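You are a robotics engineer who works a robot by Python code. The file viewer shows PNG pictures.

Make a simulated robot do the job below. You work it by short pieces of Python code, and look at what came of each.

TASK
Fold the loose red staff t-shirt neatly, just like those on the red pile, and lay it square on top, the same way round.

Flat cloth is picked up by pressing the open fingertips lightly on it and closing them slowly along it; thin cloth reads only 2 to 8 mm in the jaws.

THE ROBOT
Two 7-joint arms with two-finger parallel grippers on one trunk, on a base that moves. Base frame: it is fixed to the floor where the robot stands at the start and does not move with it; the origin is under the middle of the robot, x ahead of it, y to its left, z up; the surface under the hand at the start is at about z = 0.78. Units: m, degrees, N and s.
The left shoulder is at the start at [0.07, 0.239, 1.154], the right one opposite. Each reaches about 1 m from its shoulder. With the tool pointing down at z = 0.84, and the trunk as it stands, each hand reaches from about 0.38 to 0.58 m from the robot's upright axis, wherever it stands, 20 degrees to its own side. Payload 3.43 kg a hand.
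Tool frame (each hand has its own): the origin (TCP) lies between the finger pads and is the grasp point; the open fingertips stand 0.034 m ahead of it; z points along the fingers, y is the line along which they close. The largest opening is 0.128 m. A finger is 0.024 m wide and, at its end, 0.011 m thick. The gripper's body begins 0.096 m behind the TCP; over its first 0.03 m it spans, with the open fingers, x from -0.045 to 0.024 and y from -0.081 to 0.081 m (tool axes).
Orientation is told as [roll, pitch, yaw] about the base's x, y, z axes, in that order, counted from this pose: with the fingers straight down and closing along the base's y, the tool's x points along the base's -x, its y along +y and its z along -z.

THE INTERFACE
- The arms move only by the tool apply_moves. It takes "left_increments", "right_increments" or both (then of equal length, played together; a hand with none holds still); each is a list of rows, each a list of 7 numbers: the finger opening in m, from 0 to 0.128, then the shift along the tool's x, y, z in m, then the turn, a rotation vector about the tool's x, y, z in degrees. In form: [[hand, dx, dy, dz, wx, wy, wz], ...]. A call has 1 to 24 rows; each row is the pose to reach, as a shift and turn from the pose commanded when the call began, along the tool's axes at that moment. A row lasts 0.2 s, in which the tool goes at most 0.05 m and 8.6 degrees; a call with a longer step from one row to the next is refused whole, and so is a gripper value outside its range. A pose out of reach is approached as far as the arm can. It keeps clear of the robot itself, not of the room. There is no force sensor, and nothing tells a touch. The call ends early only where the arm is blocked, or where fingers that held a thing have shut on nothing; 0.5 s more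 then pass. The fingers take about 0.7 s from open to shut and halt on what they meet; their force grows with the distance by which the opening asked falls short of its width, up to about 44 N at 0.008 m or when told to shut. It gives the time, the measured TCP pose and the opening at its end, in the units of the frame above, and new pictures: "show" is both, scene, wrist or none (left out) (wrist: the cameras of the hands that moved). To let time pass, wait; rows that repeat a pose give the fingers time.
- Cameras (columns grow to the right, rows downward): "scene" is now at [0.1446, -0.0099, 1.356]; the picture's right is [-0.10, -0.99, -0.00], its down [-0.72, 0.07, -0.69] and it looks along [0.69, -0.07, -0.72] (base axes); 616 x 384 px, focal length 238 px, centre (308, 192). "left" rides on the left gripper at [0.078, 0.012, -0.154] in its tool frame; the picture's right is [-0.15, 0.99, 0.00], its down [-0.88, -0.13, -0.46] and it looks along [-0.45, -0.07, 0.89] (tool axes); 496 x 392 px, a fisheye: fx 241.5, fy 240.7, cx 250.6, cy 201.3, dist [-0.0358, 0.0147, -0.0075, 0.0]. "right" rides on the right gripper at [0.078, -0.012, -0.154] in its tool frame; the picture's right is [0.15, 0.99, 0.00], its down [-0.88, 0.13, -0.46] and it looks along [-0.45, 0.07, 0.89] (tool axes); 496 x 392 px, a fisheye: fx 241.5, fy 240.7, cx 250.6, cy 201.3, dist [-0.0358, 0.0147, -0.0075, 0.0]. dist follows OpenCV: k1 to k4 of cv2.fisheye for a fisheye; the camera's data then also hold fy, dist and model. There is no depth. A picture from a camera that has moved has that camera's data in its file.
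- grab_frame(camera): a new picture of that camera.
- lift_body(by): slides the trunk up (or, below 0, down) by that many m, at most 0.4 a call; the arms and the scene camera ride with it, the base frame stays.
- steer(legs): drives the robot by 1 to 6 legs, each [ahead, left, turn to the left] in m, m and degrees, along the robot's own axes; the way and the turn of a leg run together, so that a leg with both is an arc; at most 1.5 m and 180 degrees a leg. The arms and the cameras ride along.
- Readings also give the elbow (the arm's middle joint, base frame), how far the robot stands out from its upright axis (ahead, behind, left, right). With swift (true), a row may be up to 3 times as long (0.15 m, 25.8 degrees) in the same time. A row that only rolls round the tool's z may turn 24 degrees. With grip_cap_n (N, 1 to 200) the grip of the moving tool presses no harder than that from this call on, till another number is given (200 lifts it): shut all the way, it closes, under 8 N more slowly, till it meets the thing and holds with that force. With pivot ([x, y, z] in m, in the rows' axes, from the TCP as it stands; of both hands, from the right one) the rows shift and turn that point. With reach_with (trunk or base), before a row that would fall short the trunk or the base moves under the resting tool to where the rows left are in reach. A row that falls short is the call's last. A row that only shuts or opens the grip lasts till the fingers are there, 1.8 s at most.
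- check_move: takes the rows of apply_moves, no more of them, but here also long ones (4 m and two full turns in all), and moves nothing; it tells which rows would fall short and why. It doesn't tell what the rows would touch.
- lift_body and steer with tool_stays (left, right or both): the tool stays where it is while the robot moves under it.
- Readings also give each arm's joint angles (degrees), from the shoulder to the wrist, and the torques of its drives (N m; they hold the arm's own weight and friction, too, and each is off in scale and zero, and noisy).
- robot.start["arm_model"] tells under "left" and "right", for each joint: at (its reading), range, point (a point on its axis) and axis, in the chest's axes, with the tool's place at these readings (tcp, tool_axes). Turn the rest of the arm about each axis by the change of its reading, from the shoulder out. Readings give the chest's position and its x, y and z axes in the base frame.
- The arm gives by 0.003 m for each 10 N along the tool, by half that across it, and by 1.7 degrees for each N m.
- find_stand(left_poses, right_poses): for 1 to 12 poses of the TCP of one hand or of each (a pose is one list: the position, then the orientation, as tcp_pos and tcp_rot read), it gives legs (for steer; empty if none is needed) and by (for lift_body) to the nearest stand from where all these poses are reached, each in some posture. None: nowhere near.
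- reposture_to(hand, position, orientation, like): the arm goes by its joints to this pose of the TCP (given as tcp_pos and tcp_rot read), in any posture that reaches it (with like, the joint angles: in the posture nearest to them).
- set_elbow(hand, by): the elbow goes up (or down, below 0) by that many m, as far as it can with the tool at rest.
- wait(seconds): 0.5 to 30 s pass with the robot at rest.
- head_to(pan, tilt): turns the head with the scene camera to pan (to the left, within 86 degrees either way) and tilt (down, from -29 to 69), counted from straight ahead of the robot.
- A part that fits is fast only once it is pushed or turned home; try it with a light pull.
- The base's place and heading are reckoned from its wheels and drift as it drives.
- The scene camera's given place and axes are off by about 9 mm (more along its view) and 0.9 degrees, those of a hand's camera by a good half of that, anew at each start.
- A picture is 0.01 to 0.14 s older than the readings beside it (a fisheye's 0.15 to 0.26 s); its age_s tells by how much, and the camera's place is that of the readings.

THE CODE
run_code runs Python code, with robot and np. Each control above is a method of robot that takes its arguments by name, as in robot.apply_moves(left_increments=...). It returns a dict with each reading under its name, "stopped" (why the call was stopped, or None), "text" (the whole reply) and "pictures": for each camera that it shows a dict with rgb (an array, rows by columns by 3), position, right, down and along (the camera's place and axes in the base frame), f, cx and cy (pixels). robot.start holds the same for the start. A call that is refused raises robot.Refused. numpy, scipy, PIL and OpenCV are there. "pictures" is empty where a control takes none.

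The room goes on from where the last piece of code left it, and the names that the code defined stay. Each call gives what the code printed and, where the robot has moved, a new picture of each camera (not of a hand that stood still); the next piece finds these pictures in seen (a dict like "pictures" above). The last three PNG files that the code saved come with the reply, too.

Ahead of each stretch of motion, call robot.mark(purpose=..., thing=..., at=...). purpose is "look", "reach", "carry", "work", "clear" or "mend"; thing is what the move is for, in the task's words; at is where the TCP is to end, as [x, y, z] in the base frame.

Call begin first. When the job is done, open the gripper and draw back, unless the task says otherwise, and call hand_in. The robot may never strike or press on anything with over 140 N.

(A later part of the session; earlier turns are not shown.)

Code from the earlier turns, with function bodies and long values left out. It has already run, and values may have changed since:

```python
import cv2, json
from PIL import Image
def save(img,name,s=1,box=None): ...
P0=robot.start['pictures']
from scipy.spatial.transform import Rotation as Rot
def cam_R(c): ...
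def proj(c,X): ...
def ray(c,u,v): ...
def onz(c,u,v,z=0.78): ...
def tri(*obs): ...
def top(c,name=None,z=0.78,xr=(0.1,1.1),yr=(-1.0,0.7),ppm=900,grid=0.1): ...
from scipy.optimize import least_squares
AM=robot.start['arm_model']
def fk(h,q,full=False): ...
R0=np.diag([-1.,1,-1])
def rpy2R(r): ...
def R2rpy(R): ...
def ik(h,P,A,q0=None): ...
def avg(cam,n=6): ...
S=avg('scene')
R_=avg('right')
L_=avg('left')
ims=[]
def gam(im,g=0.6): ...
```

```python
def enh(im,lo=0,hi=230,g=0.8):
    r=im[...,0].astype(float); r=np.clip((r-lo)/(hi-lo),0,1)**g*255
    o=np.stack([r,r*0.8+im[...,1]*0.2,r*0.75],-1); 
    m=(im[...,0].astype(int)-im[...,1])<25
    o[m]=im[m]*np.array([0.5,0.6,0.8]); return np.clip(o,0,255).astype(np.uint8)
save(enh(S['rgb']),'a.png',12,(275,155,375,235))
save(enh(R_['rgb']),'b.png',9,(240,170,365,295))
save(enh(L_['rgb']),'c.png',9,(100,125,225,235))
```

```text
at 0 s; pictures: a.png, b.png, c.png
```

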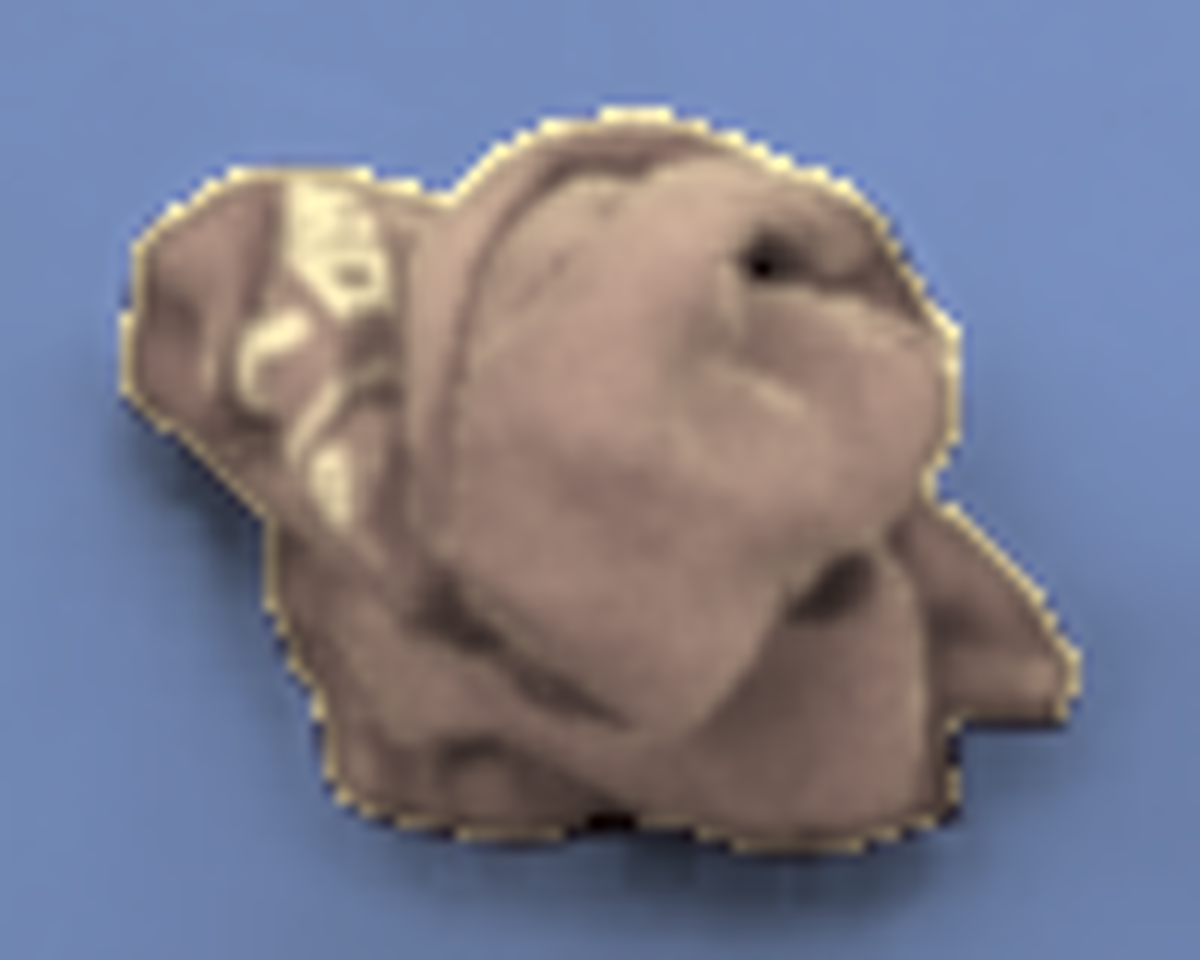

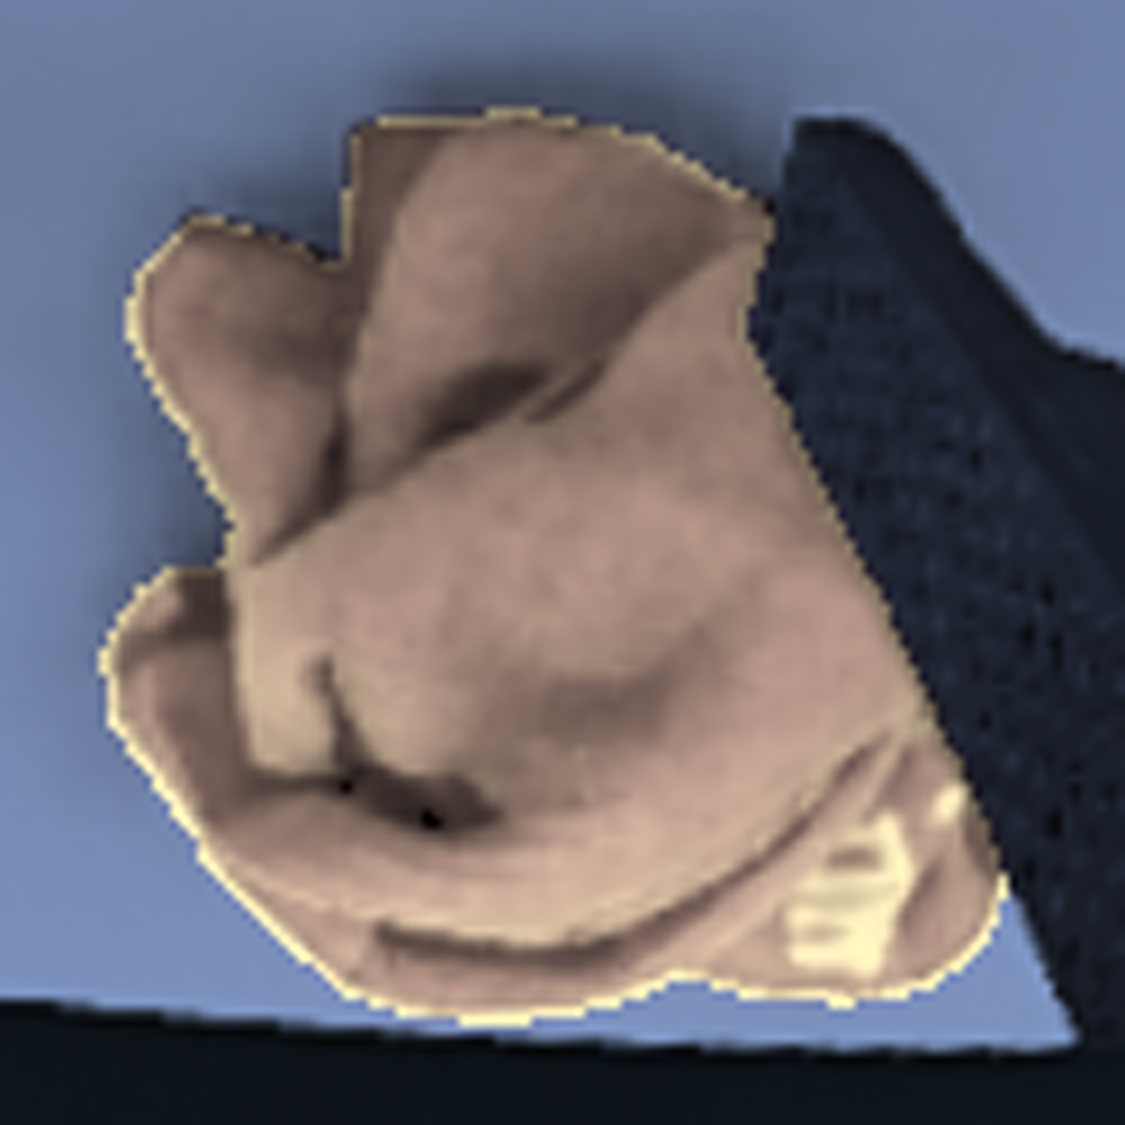

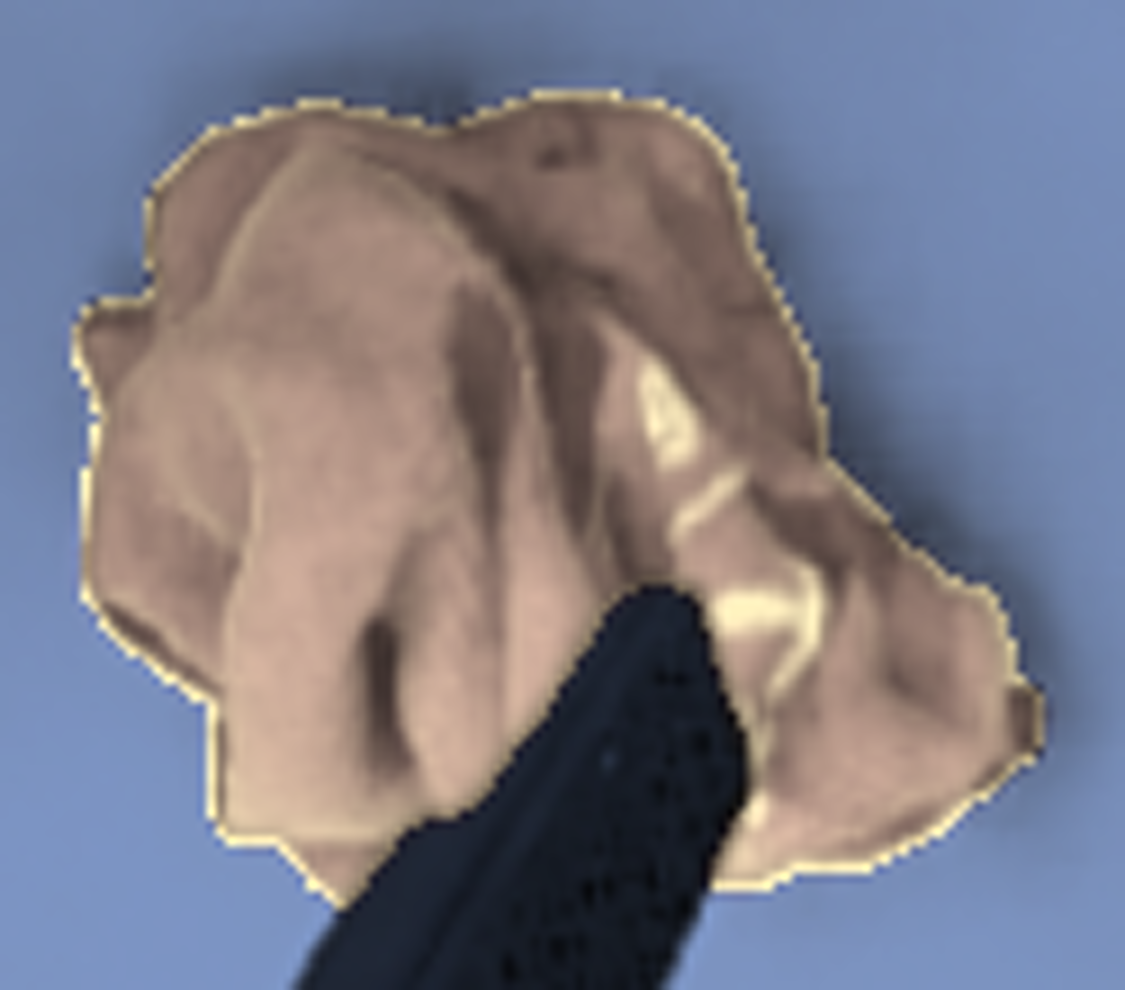

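```python
TH=np.radians(-22.5)
def Rz(a): return Rot.from_euler('z',a).as_matrix()
RT=Rz(TH)   # table axes -> base axes
def camT(c):
    c=dict(c)
    if c.get('T'): return c
    for k in ['position','right','down','along']: c[k]=RT.T@np.asarray(c[k],float)
    c['T']=True; return c
ims=[top(camT(c),xr=(0.25,1.15),yr=(-0.7,0.8),ppm=800) for c in (S,L_)]
Image.fromarray(np.vstack(ims)).save('a.png')
St,Rt,Lt=camT(S),camT(R_),camT(L_)
print('top corner',tri((St,275+880/12,155+230/12),(Rt,240+215/9,170+830/9),(Lt,100+220/9,125+825/9)))
print('hole',tri((St,275+765/12,155+260/12),(Rt,240+430/9,170+820/9)))
print('fold tip',tri((St,275+945/12,155+335/12),(Rt,240+250/9,170+765/9),(Lt,100+90/9,125+600/9)))
print('near tip',tri((St,275+660/12,155+735/12),(Rt,240+750/9,170+240/9),(Lt,100+325/9,125+145/9)))
print('tab',tri((St,275+1070/12,155+715/12),(Rt,240+195/9,170+215/9),(Lt,100+85/9,125+310/9)))
```

```text
top corner (array([0.7322, 0.0958, 0.839 ]), array([0.0081, 0.0067, 0.0068]))
hole (array([0.6684, 0.1119, 0.8806]), array([0.004, 0.004]))
fold tip (array([0.6728, 0.0715, 0.8669]), array([0.01  , 0.0135, 0.0069]))
near tip (array([0.552 , 0.1131, 0.829 ]), array([0.0064, 0.0072, 0.0072]))
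tab (array([0.6227, 0.0224, 0.7851]), array([0.009 , 0.0079, 0.0074]))
at 0 s; pictures: a.png
```

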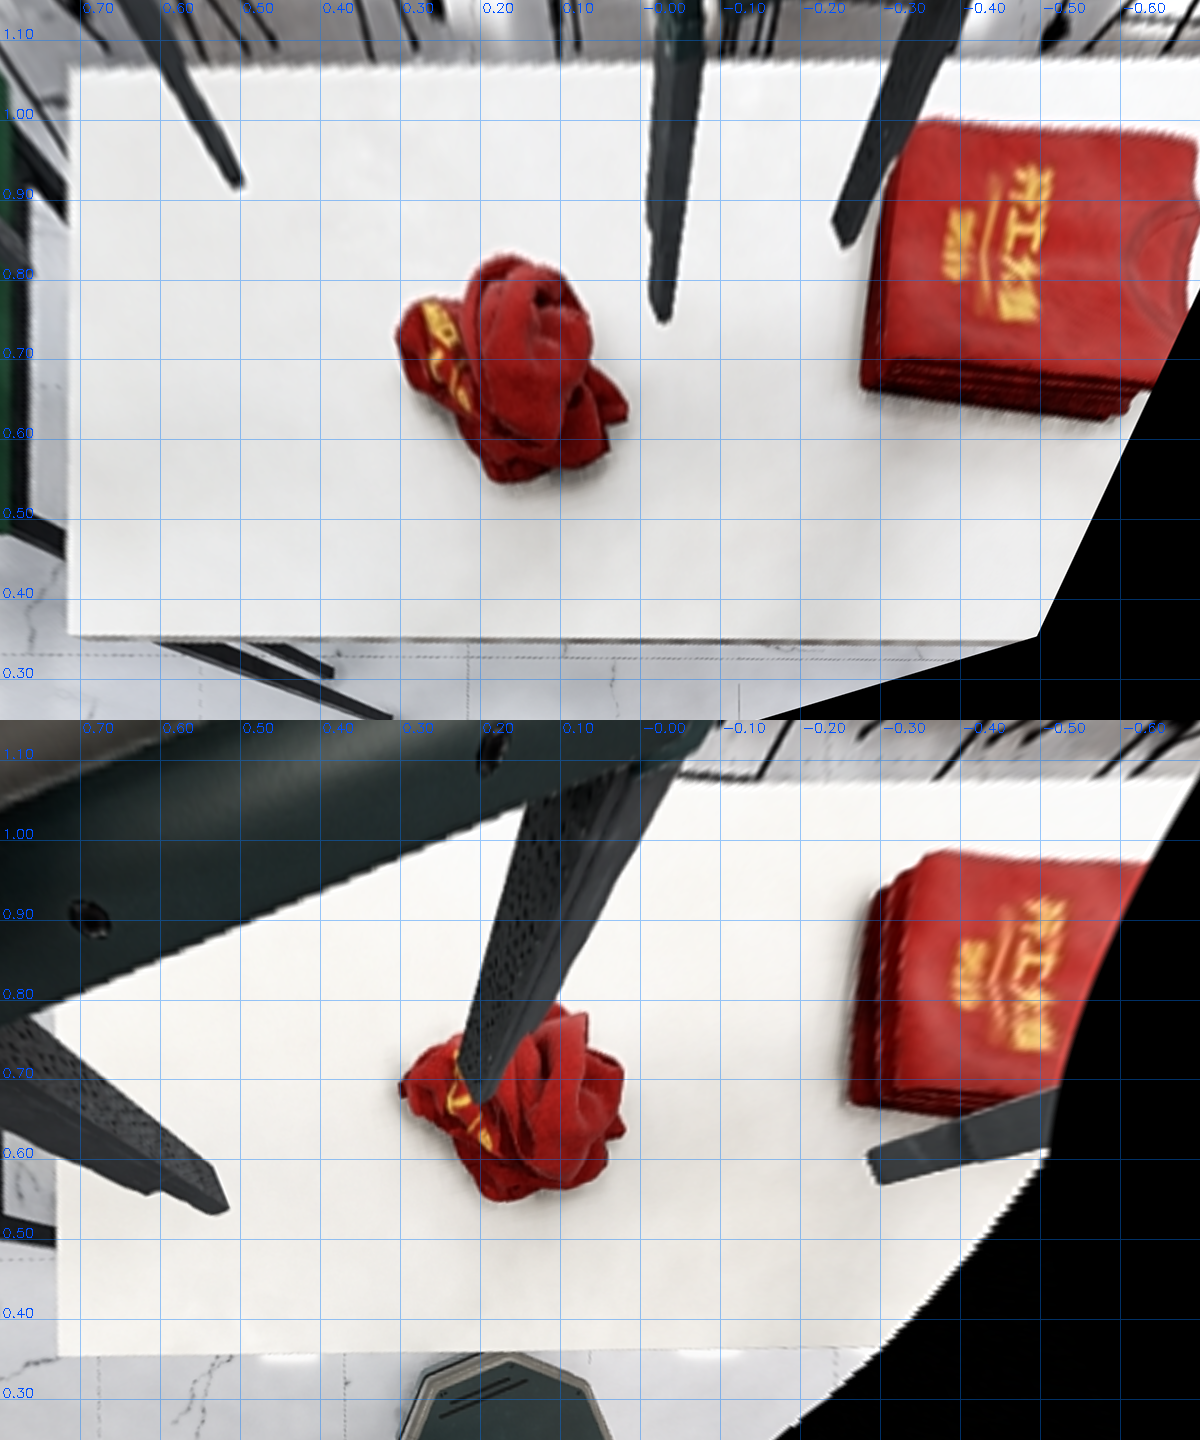

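```python
from scipy.spatial.transform import Slerp
from scipy.interpolate import PchipInterpolator
ST={}; CMD={}; LAST={}
def upd(r,sync=None):
    for k,v in r.items():
        if k not in('pictures','text'): ST[k]=v
    for k,c in (r.get('pictures') or {}).items(): LAST[k]=camT(c)
    for h in (sync or []):
        P,A=meas(h); CMD[h]=[P,A,CMD[h][2] if h in CMD else 0.128]
    return r
def meas(h): return RT.T@np.array(ST[h+'_tcp_pos']),RT.T@rpy2R(ST[h+'_tcp_rot'])
def stat():
    for h in('left','right'):
        P,A=meas(h); print(h,'P',P.round(4),'rpy',R2rpy(A).round(1),'w',ST[h+'_gripper_width'],'err',(P-CMD[h][0]).round(4),'q',np.round(ST[h+'_joint angles']).astype(int).tolist(),'elb',(RT.T@np.array(ST[h+'_elbow'])).round(2))
    b=ST['robot x, y, heading']; print('base',(RT.T@[b[0],b[1],0]).round(3)[:2],round(b[2]+22.5,1),'chest z',ST['chest position'][2],'head',ST['head pan, tilt'],'t',ST['clock'],'stopped',ST['stopped'])
def mark(p,thing,at): robot.mark(purpose=p,thing=thing,at=[float(x) for x in (RT@np.array(at,float)).round(3)])
def asR(a):
    a=np.asarray(a,float); return a if a.shape==(3,3) else rpy2R(a)
def mkrows(h,poses,base=None):
    P0_,A0,_=base or CMD[h]
    return [[float(np.clip(g,0,0.128))]+(A0.T@(P-P0_)).tolist()+Rot.from_matrix(A0.T@A).as_rotvec(degrees=True).tolist() for P,A,g in poses]
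def fill(h,wps):
    out=[tuple(CMD[h])]
    for w in wps:
        w=list(w)+[None]*(3-len(w)); p=out[-1]
        out.append((p[0] if w[0] is None else np.array(w[0],float),p[1] if w[1] is None else asR(w[1]),p[2] if w[2] is None else w[2]))
    return out
def plan(paths,v=0.04,w=7.5,smooth=True):
    # paths: {hand:[(P,rpy,grip),...]} same number of waypoints; v may be a list per segment
    F={h:fill(h,p) for h,p in paths.items()}; n=len(next(iter(F.values())))-1
    vs=list(v) if np.ndim(v) else [v]*n
    d=[]
    for i in range(n):
        d.append(max(max(np.linalg.norm(f[i+1][0]-f[i][0])/vs[i],np.degrees(Rot.from_matrix(f[i][1].T@f[i+1][1]).magnitude())/w,0.5) for f in F.values()))
    T=np.r_[0,np.cumsum(d)]; N=int(np.ceil(T[-1]))
    lim=0.0495 if max(vs)<=0.05 else 0.149; wl=8.5 if max(vs)<=0.05 else 25.5
    while True:
        ts=np.linspace(0,T[-1],N+1); out={}; ok=True
        for h,f in F.items():
            Ps=np.array([x[0] for x in f])
            Pi=PchipInterpolator(T,Ps)(ts) if smooth and n>1 else np.stack([np.interp(ts,T,Ps[:,k]) for k in range(3)],1)
            Rs=Slerp(T,Rot.from_matrix([x[1] for x in f]))(np.clip(ts,0,T[-1])); G=np.interp(ts,T,[x[2] for x in f])
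            if np.linalg.norm(np.diff(Pi,axis=0),axis=1).max()>lim or np.degrees((Rs[:-1].inv()*Rs[1:]).magnitude()).max()>wl: ok=False
            out[h]=[(Pi[k],Rs[k].as_matrix(),G[k]) for k in range(1,N+1)]
        if ok: return out
        N+=1
def play(out,show='both',**kw):
    N=len(next(iter(out.values()))); nch=int(np.ceil(N/24)); sz=int(np.ceil(N/nch))
    for s in range(0,N,sz):
        a={h+'_increments':mkrows(h,o[s:s+sz]) for h,o in out.items()}
        r=robot.apply_moves(**a,**({'show':show} if s+sz>=N and show else {}),**kw); upd(r)
        for h,o in out.items(): CMD[h]=list(o[min(s+sz,N)-1])
        if r['stopped']:
            print('STOPPED',r['text']); upd(r,list(out)); return r
        if 'short' in r['text']: print(r['text']); upd(r,list(out)); return r
    return r
def chk(out):
    N=len(next(iter(out.values()))); idx=sorted(set(np.linspace(0,N-1,min(N,24)).round().astype(int)))
    t=robot.check_move(**{h+'_increments':mkrows(h,[o[i] for i in idx]) for h,o in out.items()})['text']
    print(N,'rows:',t); return t.startswith('every row')
def go(left=None,right=None,v=0.04,w=7.5,show='both',check=True,smooth=True,**kw):
    out=plan({h:p for h,p in(('left',left),('right',right)) if p is not None},v,w,smooth)
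    if check and not chk(out): print('NOT MOVED'); return None
    return play(out,show,**kw)
def grip(left=None,right=None,n=5,hold=1,show=None,**kw):
    out={}
    for h,g in(('left',left),('right',right)):
        if g is not None:
            P,A,g0=CMD[h]; out[h]=[(P,A,x) for x in list(np.linspace(g0,g,n+1)[1:])+[g]*hold]
    return play(out,show,**kw)
def baseT():
    b=ST['robot x, y, heading']; p=RT.T@[b[0],b[1],0]; return p[0],p[1],b[2]+22.5
def drive(X,Y,hd,**kw):
    x,y,h=baseT(); th=np.radians(hd-h); d=Rz(-np.radians(h)-th/2)@[X-x,Y-y,0]
    if abs(th)>1e-6: d=d*(th/2)/np.sin(th/2)
    r=robot.steer(legs=[[float(d[0]),float(d[1]),float(hd-h)]],**kw); upd(r,['left','right'])
    if r['stopped']: print(r['text'])
    return r
def cam(n,k=4):
    LAST[n]=camT(avg(n,k)); return LAST[n]
upd(robot.start,['left','right']); stat()
mark('reach','loose red t-shirt',[0.72,0.11,0.86])
r=drive(0.07,0.2,0); print(r['text']); stat()
```

```text
left P [0.4919 0.3357 1.1168] rpy [ 0.1  0.1 22.6] w 0.1279 err [0. 0. 0.] q [111, 30, -90, 97, -70, 98, -111] elb [0.24 0.56 1.3 ]
right P [ 0.5196 -0.0571  1.0638] rpy [ 0.   0.1 22.5] w 0.1279 err [0. 0. 0.] q [108, 53, -86, 126, -70, 98, -105] elb [ 0.53 -0.39  1.25]
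base [-0.    -0.001] 22.4 chest z 1.1535 head [-5.8, 45.8] t 0.0 stopped None
clock: 2.5
left_tcp_pos: [0.7253, 0.0513, 1.1169]
left_tcp_rot: [0.1, 0.1, -22.1]
left_gripper_width: 0.1279
left_joint angles: [111.3, 29.4, -89.5, 97.3, -70.2, 98.4, -110.6]
left_joint torques: [30.43, -3.87, 12.11, -1.99, 0.12, 0.18, 0.05]
left_elbow: [0.699, 0.386, 1.295]
right_tcp_pos: [0.4695, -0.2476, 1.0638]
right_tcp_rot: [0.1, 0.1, -22.2]
right_gripper_width: 0.1279
right_joint angles: [108.3, 53.2, -86.4, 126.4, -70.3, 97.9, -105.1]
right_joint torques: [24.45, -3.34, 5.39, -4.92, 0.13, -0.02, 0.04]
right_elbow: [0.24, -0.491, 1.245]
trunk travel left (down, up): [-0.634, 0.306]
robot x, y, heading: [0.1395, 0.1567, -22.1]
stands out: [0.63, 0.3, 0.49, 0.64]
chest position: [0.1437, 0.1558, 1.1535]
chest axes: [[0.9261, -0.3772, -0.0041], [0.3772, 0.9261, 0.0006], [0.0035, -0.0021, 1.0]]
head pan, tilt: [-5.8, 45.8]
left P [0.6505 0.325  1.1169] rpy [0.1 0.1 0.4] w 0.1279 err [0. 0. 0.] q [111, 29, -90, 97, -70, 98, -111] elb [0.5  0.62 1.3 ]
right P [ 0.5285 -0.0491  1.0638] rpy [0.1 0.1 0.3] w 0.1279 err [0. 0. 0.] q [108, 53, -86, 126, -70, 98, -105] elb [ 0.41 -0.36  1.25]
base [0.069 0.198] 0.4 chest z 1.1535 head [-5.8, 45.8] t 2.5 stopped None
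at 3 s; pictures: scene, right, left
```

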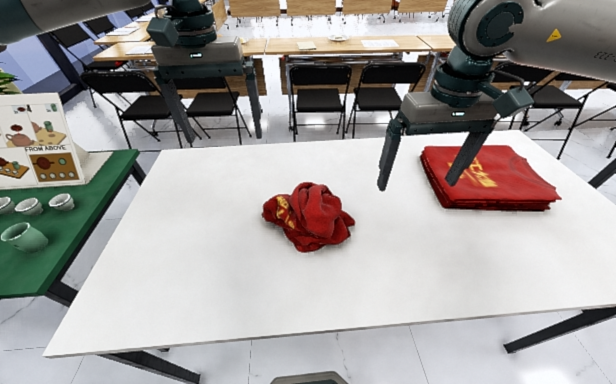

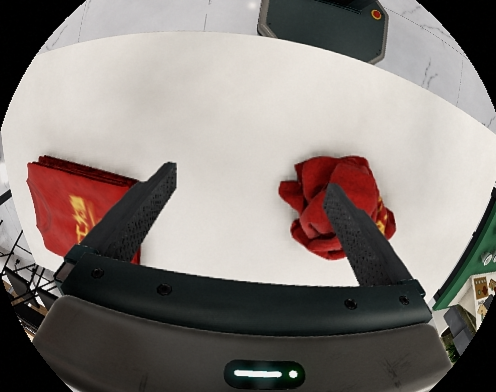

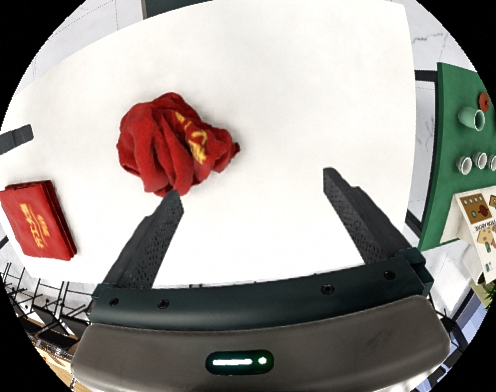

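```python
S1=cam('scene'); R1=cam('right'); L1=cam('left')
mark('reach','loose red t-shirt',[0.71,0.10,0.86])
go(right=[([0.71,0.09,0.98],[0,0,0],0.09)]); stat()
R2=cam('right'); S2=cam('scene')
save(gam(R2['rgb'],0.7),'a.png',3)
save(gam(L1['rgb'],0.7),'b.png',8,(105,80,250,210))
save(gam(S1['rgb'],0.7),'c.png',10,(250,170,370,265))
```

```text
7 rows: every row is in reach
left P [0.6501 0.3256 1.117 ] rpy [0.1 0.1 0.4] w 0.1279 err [-0.0004  0.0006  0.0001] q [111, 30, -89, 97, -70, 98, -110] elb [0.5  0.62 1.3 ]
right P [0.7096 0.0902 0.9803] rpy [-0.3  0.3  0.2] w 0.09 err [-0.0004  0.0002  0.0003] q [98, 27, -92, 92, -83, 92, -115] elb [ 0.53 -0.2   1.21]
base [0.069 0.198] 0.4 chest z 1.1532 head [-5.8, 45.8] t 4.5 stopped None
at 5 s; pictures: scene, right, a.png, b.png, c.png
```

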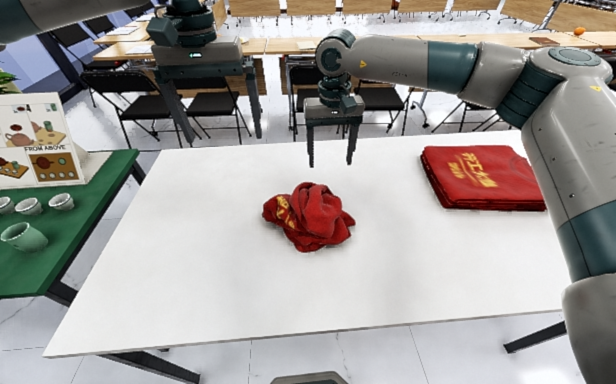

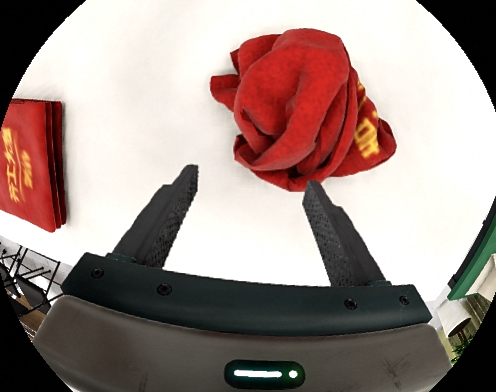

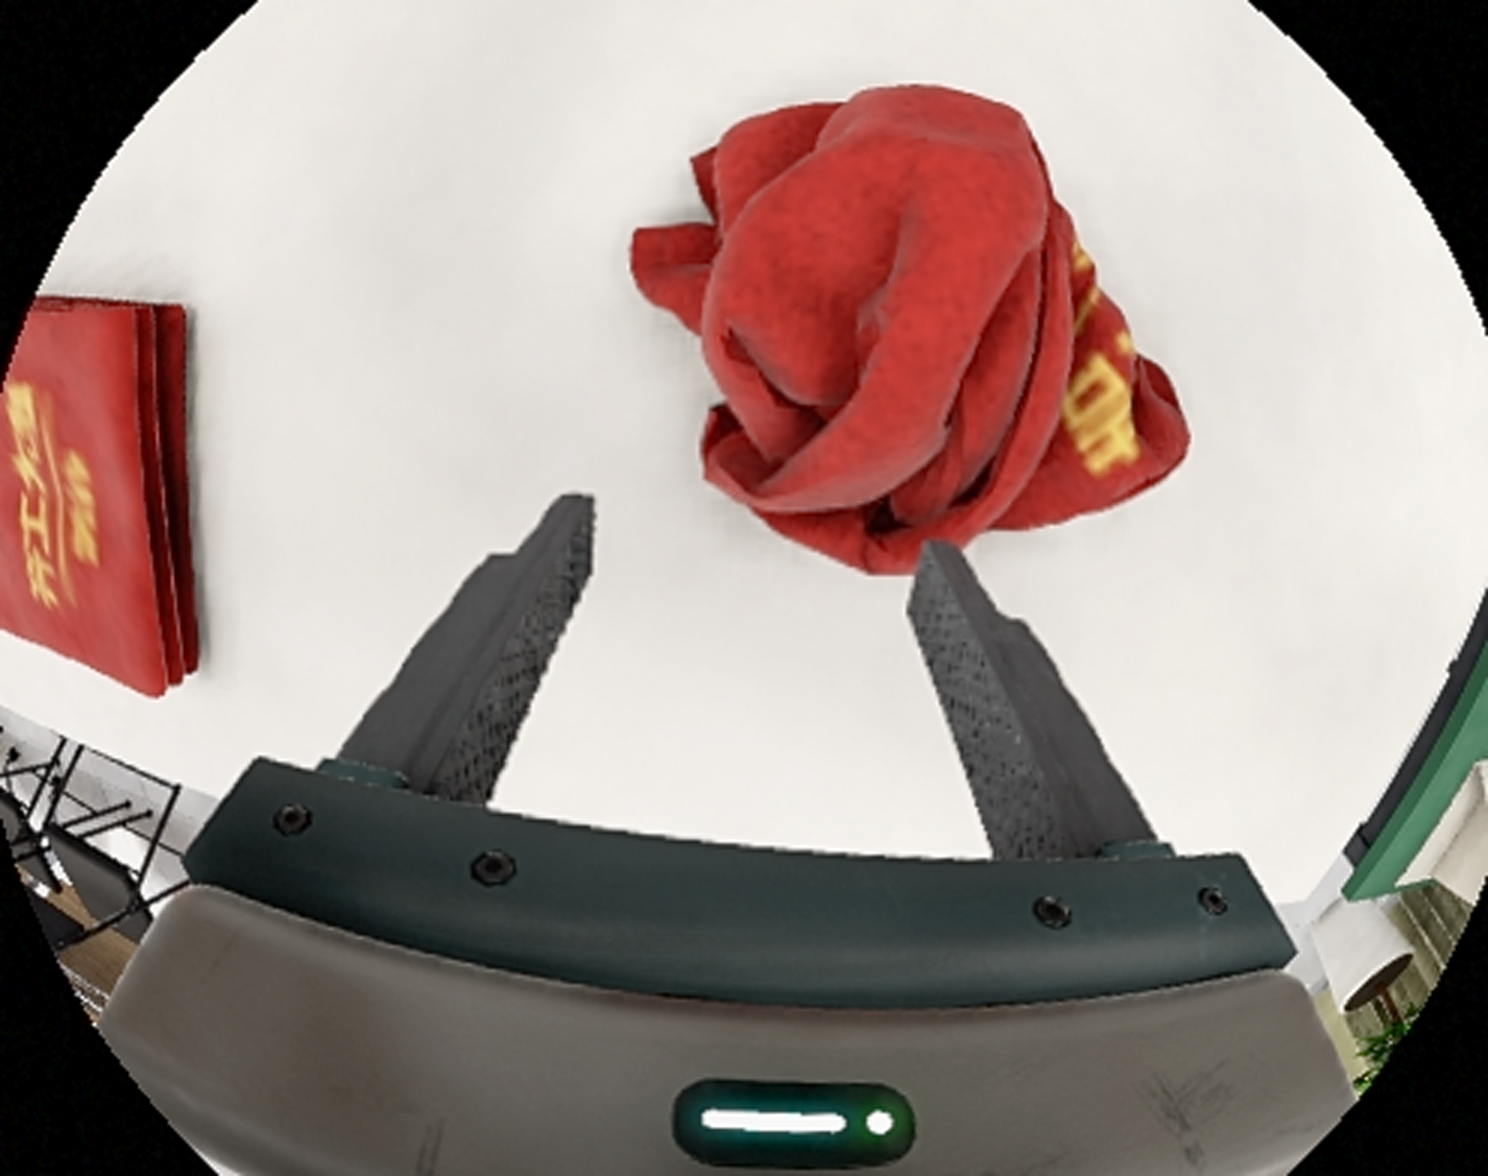

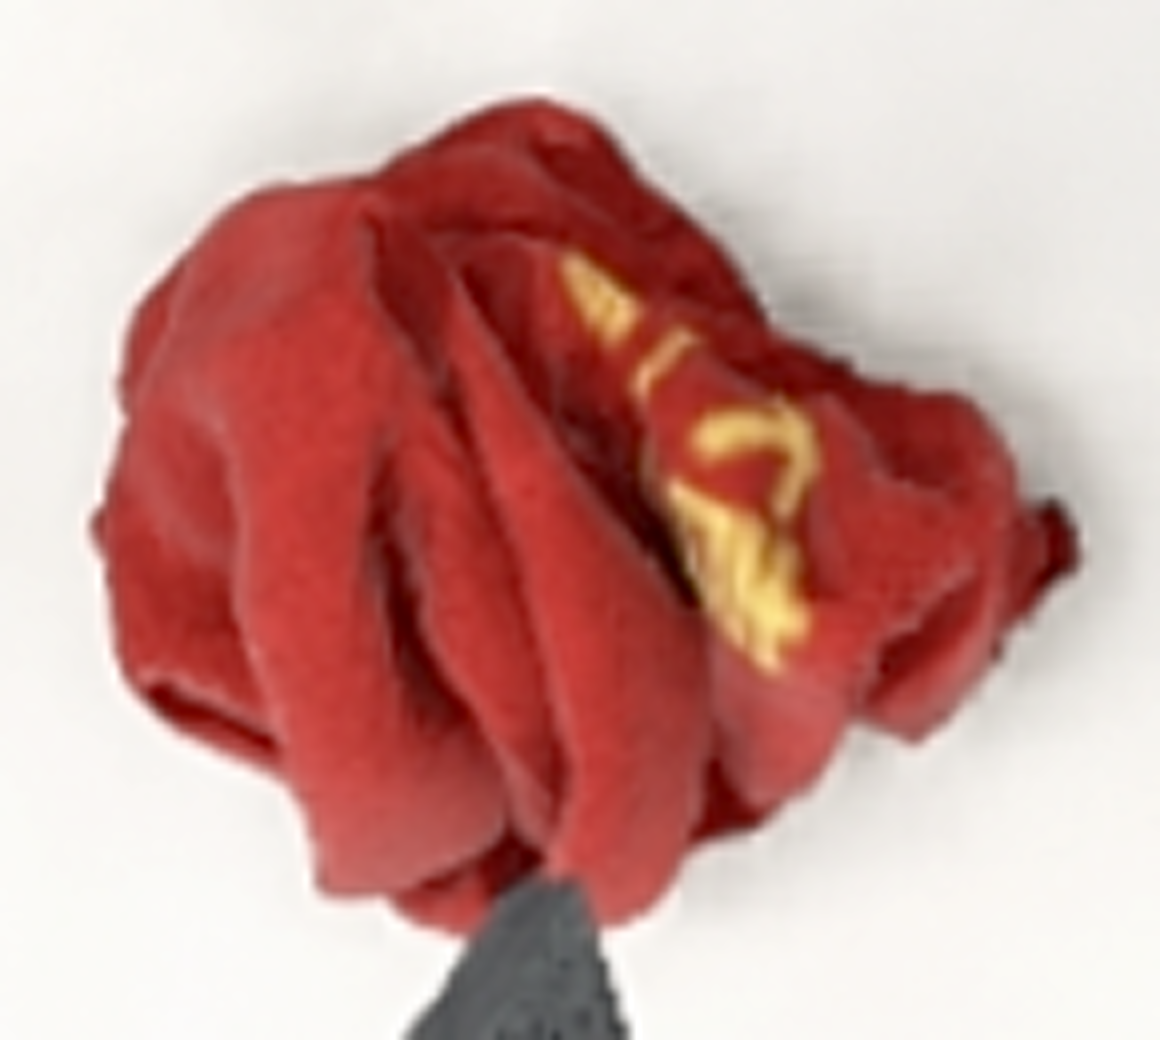

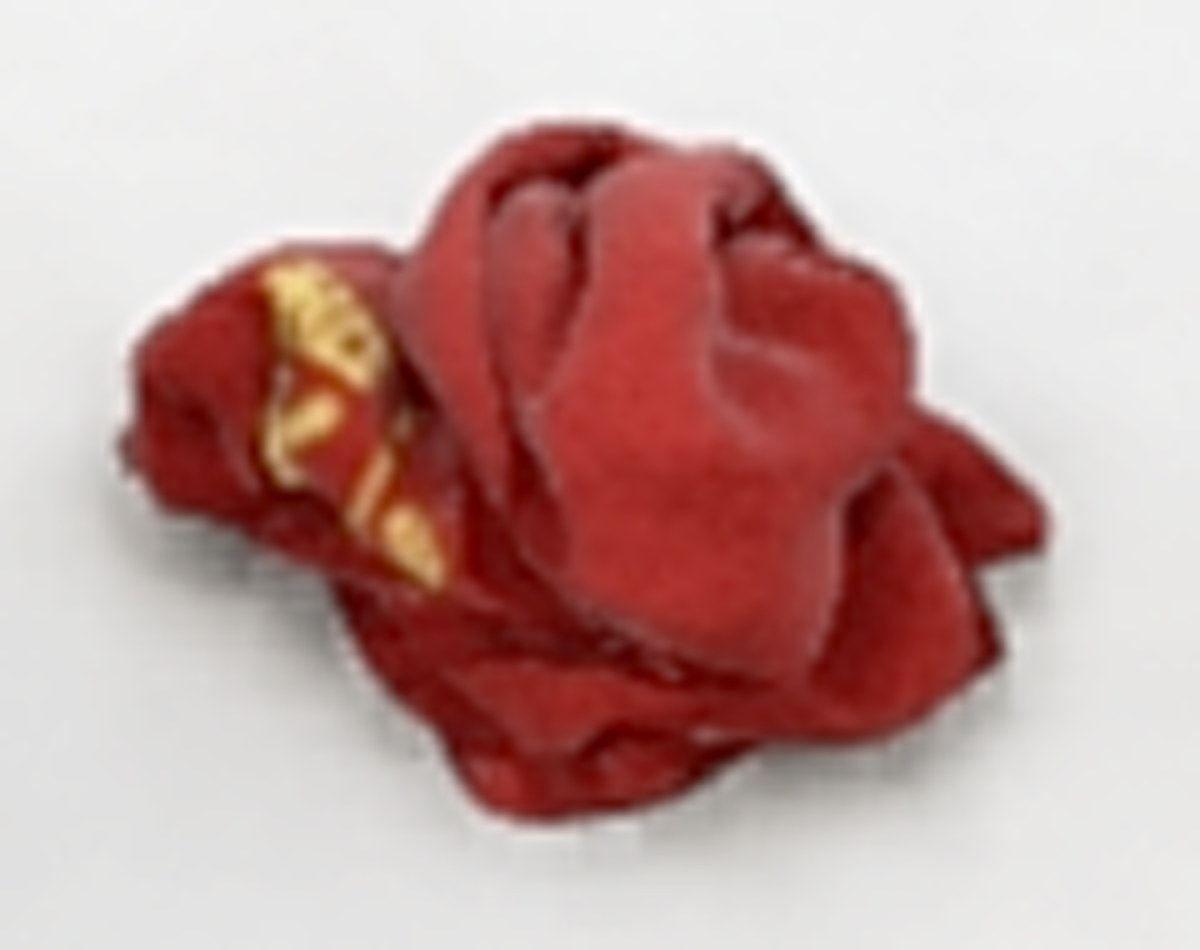

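```python
print(tri((R2,752/3,505/3),(L1,105+320/8,80+890/8),(Lt,100+220/9,125+825/9)))
print(tri((R2,728/3,335/3),(L1,105+145/8,80+688/8),(Lt,100+95/9,125+605/9)))
print(tri((R2,940/3,445/3),(L1,105+395/8,80+680/8)))
print(tri((R2,862/3,335/3),(L1,105+240/8,80+600/8),(S1,250+715/10,170+300/10)))
print(tri((R2,632/3,232/3),(S1,250+1040/10,170+548/10),(St,275+1070/12,155+715/12),(Rt,240+195/9,170+215/9)))
save(enh(R2['rgb']),'a.png',6,(200,20,410,200))
```

```text
(array([0.7339, 0.0957, 0.844 ]), array([0.0029, 0.0028, 0.005 ]))
(array([0.663 , 0.0762, 0.8694]), array([0.0046, 0.002 , 0.0036]))
(array([0.677 , 0.1528, 0.8893]), array([0.0058, 0.0058]))
(array([0.6476, 0.1154, 0.8748]), array([0.0061, 0.003 , 0.005 ]))
(array([0.6173, 0.0193, 0.7892]), array([0.0051, 0.0042, 0.0058, 0.0071]))
at 5 s; pictures: a.png
```

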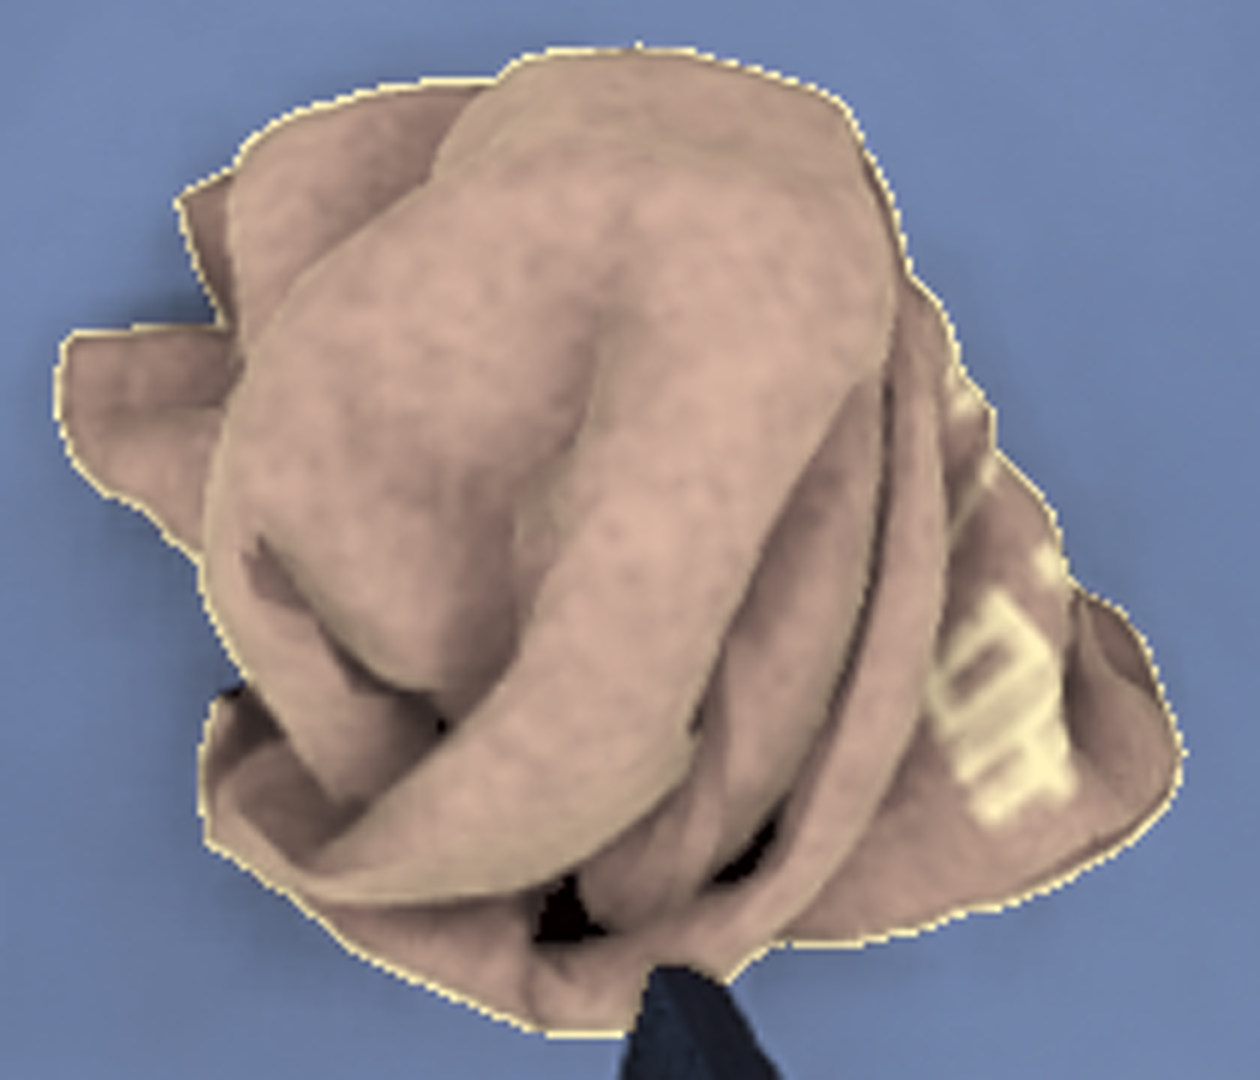

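```python
mark('reach','loose red t-shirt',[0.70,0.122,0.888])
go(right=[([0.70,0.122,0.94],[0,0,-25],0.065),([0.70,0.122,0.888],[0,0,-25],0.065)],v=[0.035,0.02],show=None)
grip(right=0.0,n=5,hold=2,show='both'); stat()
```

```text
6 rows: every row is in reach
left P [0.6504 0.3258 1.1168] rpy [0.1 0.2 0.4] w 0.1279 err [-0.      0.0009 -0.0001] q [111, 30, -89, 97, -70, 98, -110] elb [0.5  0.62 1.3 ]
right P [0.6991 0.1224 0.8889] rpy [ -0.1  -0.2 -25.1] w 0.0049 err [-0.0009  0.0004  0.0009] q [92, 24, -96, 93, -89, 84, -85] elb [ 0.55 -0.18  1.16]
base [0.069 0.198] 0.4 chest z 1.1529 head [-5.8, 45.8] t 10.6 stopped None
at 11 s; pictures: scene, right
```

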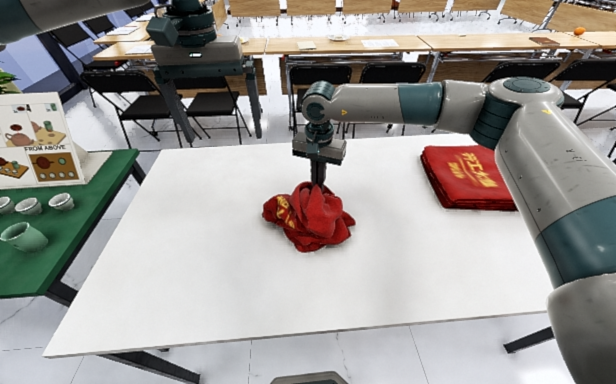

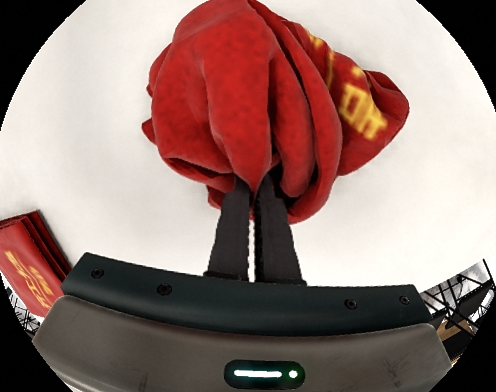

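```python
mark('work','loose red t-shirt',[0.66,0.14,1.55])
go(right=[([0.69,0.125,1.1],[0,-15,-10]),([0.66,0.14,1.55],[0,-70,25])],
   left=[([0.60,0.42,1.11],[0,-20,-20]),([0.55,0.48,1.05],[0,-65,-60])],v=0.04)
stat()
r=robot.head_to(pan=-5,tilt=20); upd(r)
S=cam('scene'); L=cam('left')
save(gam(S['rgb'],0.7),'a.png',3,(150,0,470,384)); save(gam(L['rgb'],0.7),'b.png',3)
```

```text
17 rows: left hand would fall short: row 14, 15, 16, 17 (row 14: joint 7 at its end (1 is at the shoulder); short by 0.004 m and 3.0 degrees; another posture of the arm reaches the last pose; with reach_with the robot looks for a place from which the rows are in reach)
NOT MOVED
left P [0.6504 0.3258 1.1168] rpy [0.1 0.2 0.4] w 0.1279 err [-0.      0.0009 -0.0001] q [111, 30, -89, 97, -70, 98, -110] elb [0.5  0.62 1.3 ]
right P [0.6991 0.1224 0.8889] rpy [ -0.1  -0.2 -25.1] w 0.0049 err [-0.0009  0.0004  0.0009] q [92, 24, -96, 93, -89, 84, -85] elb [ 0.55 -0.18  1.16]
base [0.069 0.198] 0.4 chest z 1.1529 head [-5.8, 45.8] t 10.6 stopped None
at 12 s; pictures: scene, a.png, b.png
```

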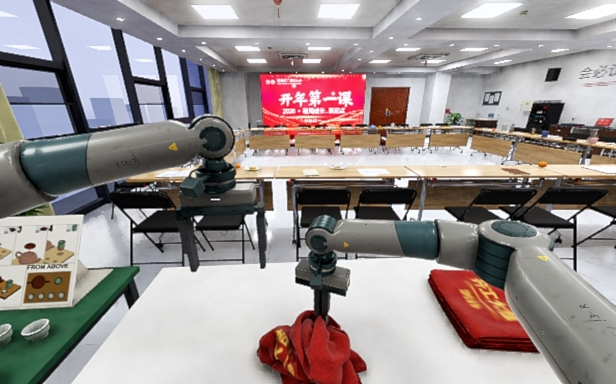

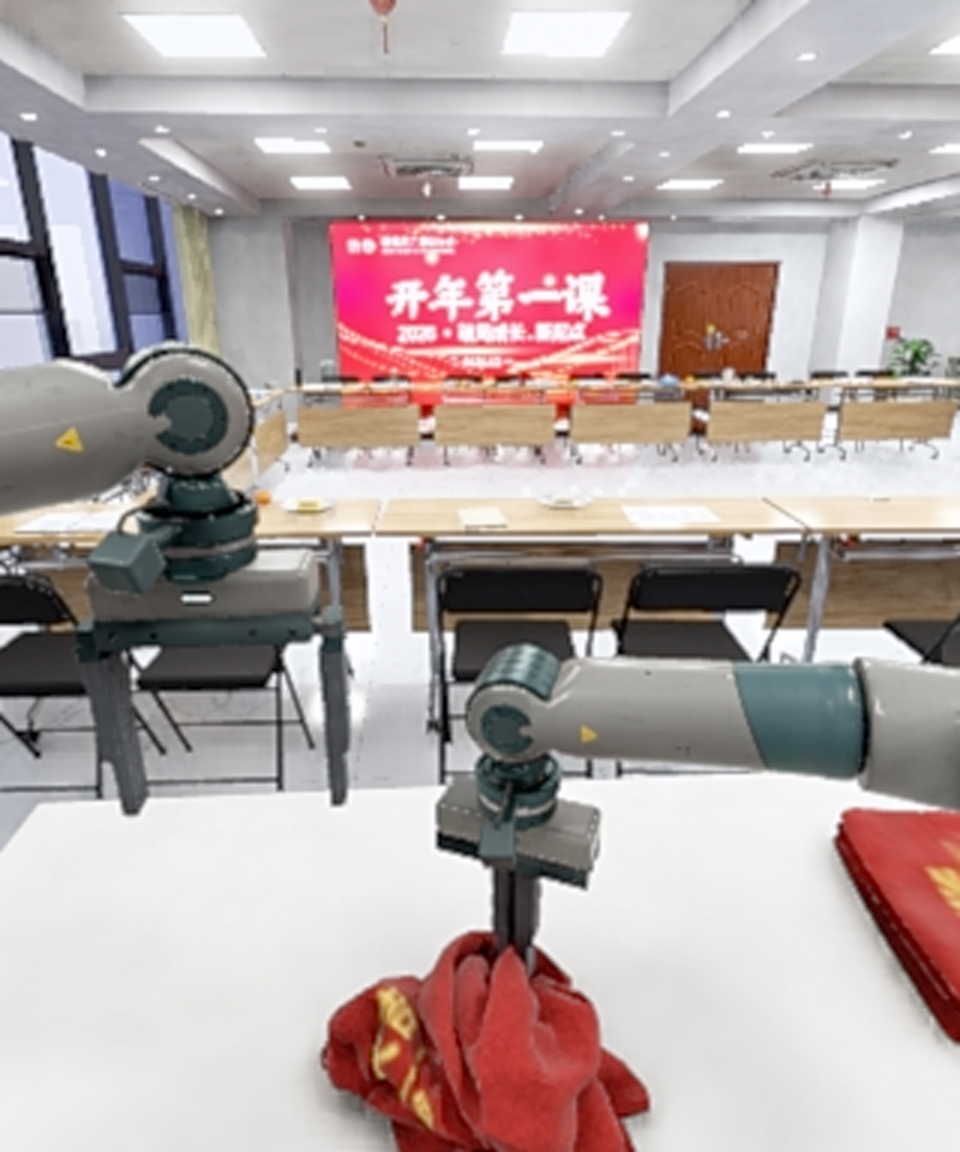

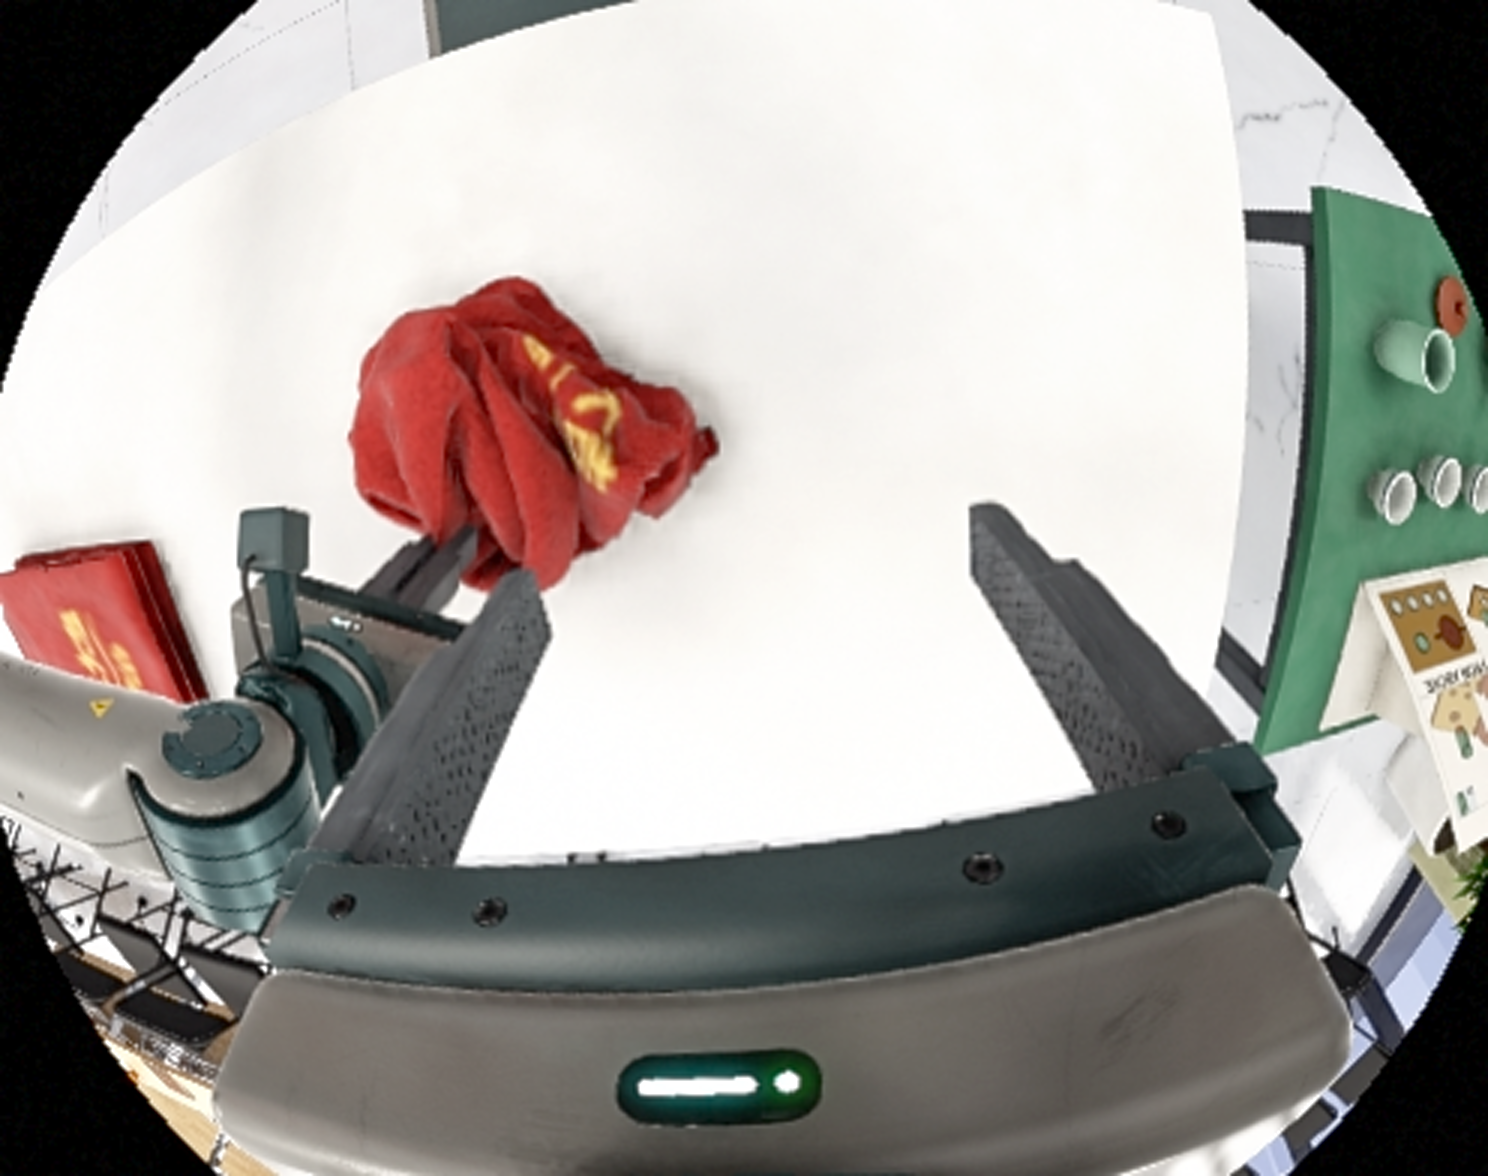

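```python
def go(left=None,right=None,v=0.04,w=7.5,show='both',check=True,smooth=True,dry=False,**kw):
    out=plan({h:p for h,p in(('left',left),('right',right)) if p is not None},v,w,smooth)
    if check and not chk(out):
        if dry: return False
        raise RuntimeError('NOT MOVED')
    if dry: return True
    r=play(out,show,**kw)
    if r['stopped']: stat(); raise RuntimeError('stopped')
    return r
mark('work','loose red t-shirt',[0.66,0.14,1.55])
go(right=[([0.69,0.125,1.1],[0,-15,-10]),([0.66,0.14,1.55],[0,-70,25])],
   left=[([0.61,0.42,1.11],[0,15,35]),([0.55,0.48,1.1],[0,60,110])],v=0.04)
stat()
S=cam('scene'); L=cam('left')
save(gam(S['rgb'],0.7),'a.png',3,(150,0,470,384)); save(gam(L['rgb'],0.7),'b.png',3)
```

```text
17 rows: every row is in reach
left P [0.5486 0.4809 1.101 ] rpy [1.000e-01 6.010e+01 1.101e+02] w 0.1279 err [-0.0014  0.0009  0.001 ] q [101, 85, -90, 126, -48, 48, -41] elb [0.2  0.86 1.17]
right P [0.6574 0.1415 1.5516] rpy [ -0.6 -69.6  25.5] w 0.0047 err [-0.0026  0.0015  0.0016] q [133, 29, -68, 92, -99, 80, -132] elb [ 0.42 -0.22  1.43]
base [0.069 0.198] 0.4 chest z 1.1526 head [-5.0, 19.9] t 16.8 stopped None
at 17 s; pictures: scene, right, left, a.png, b.png
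```

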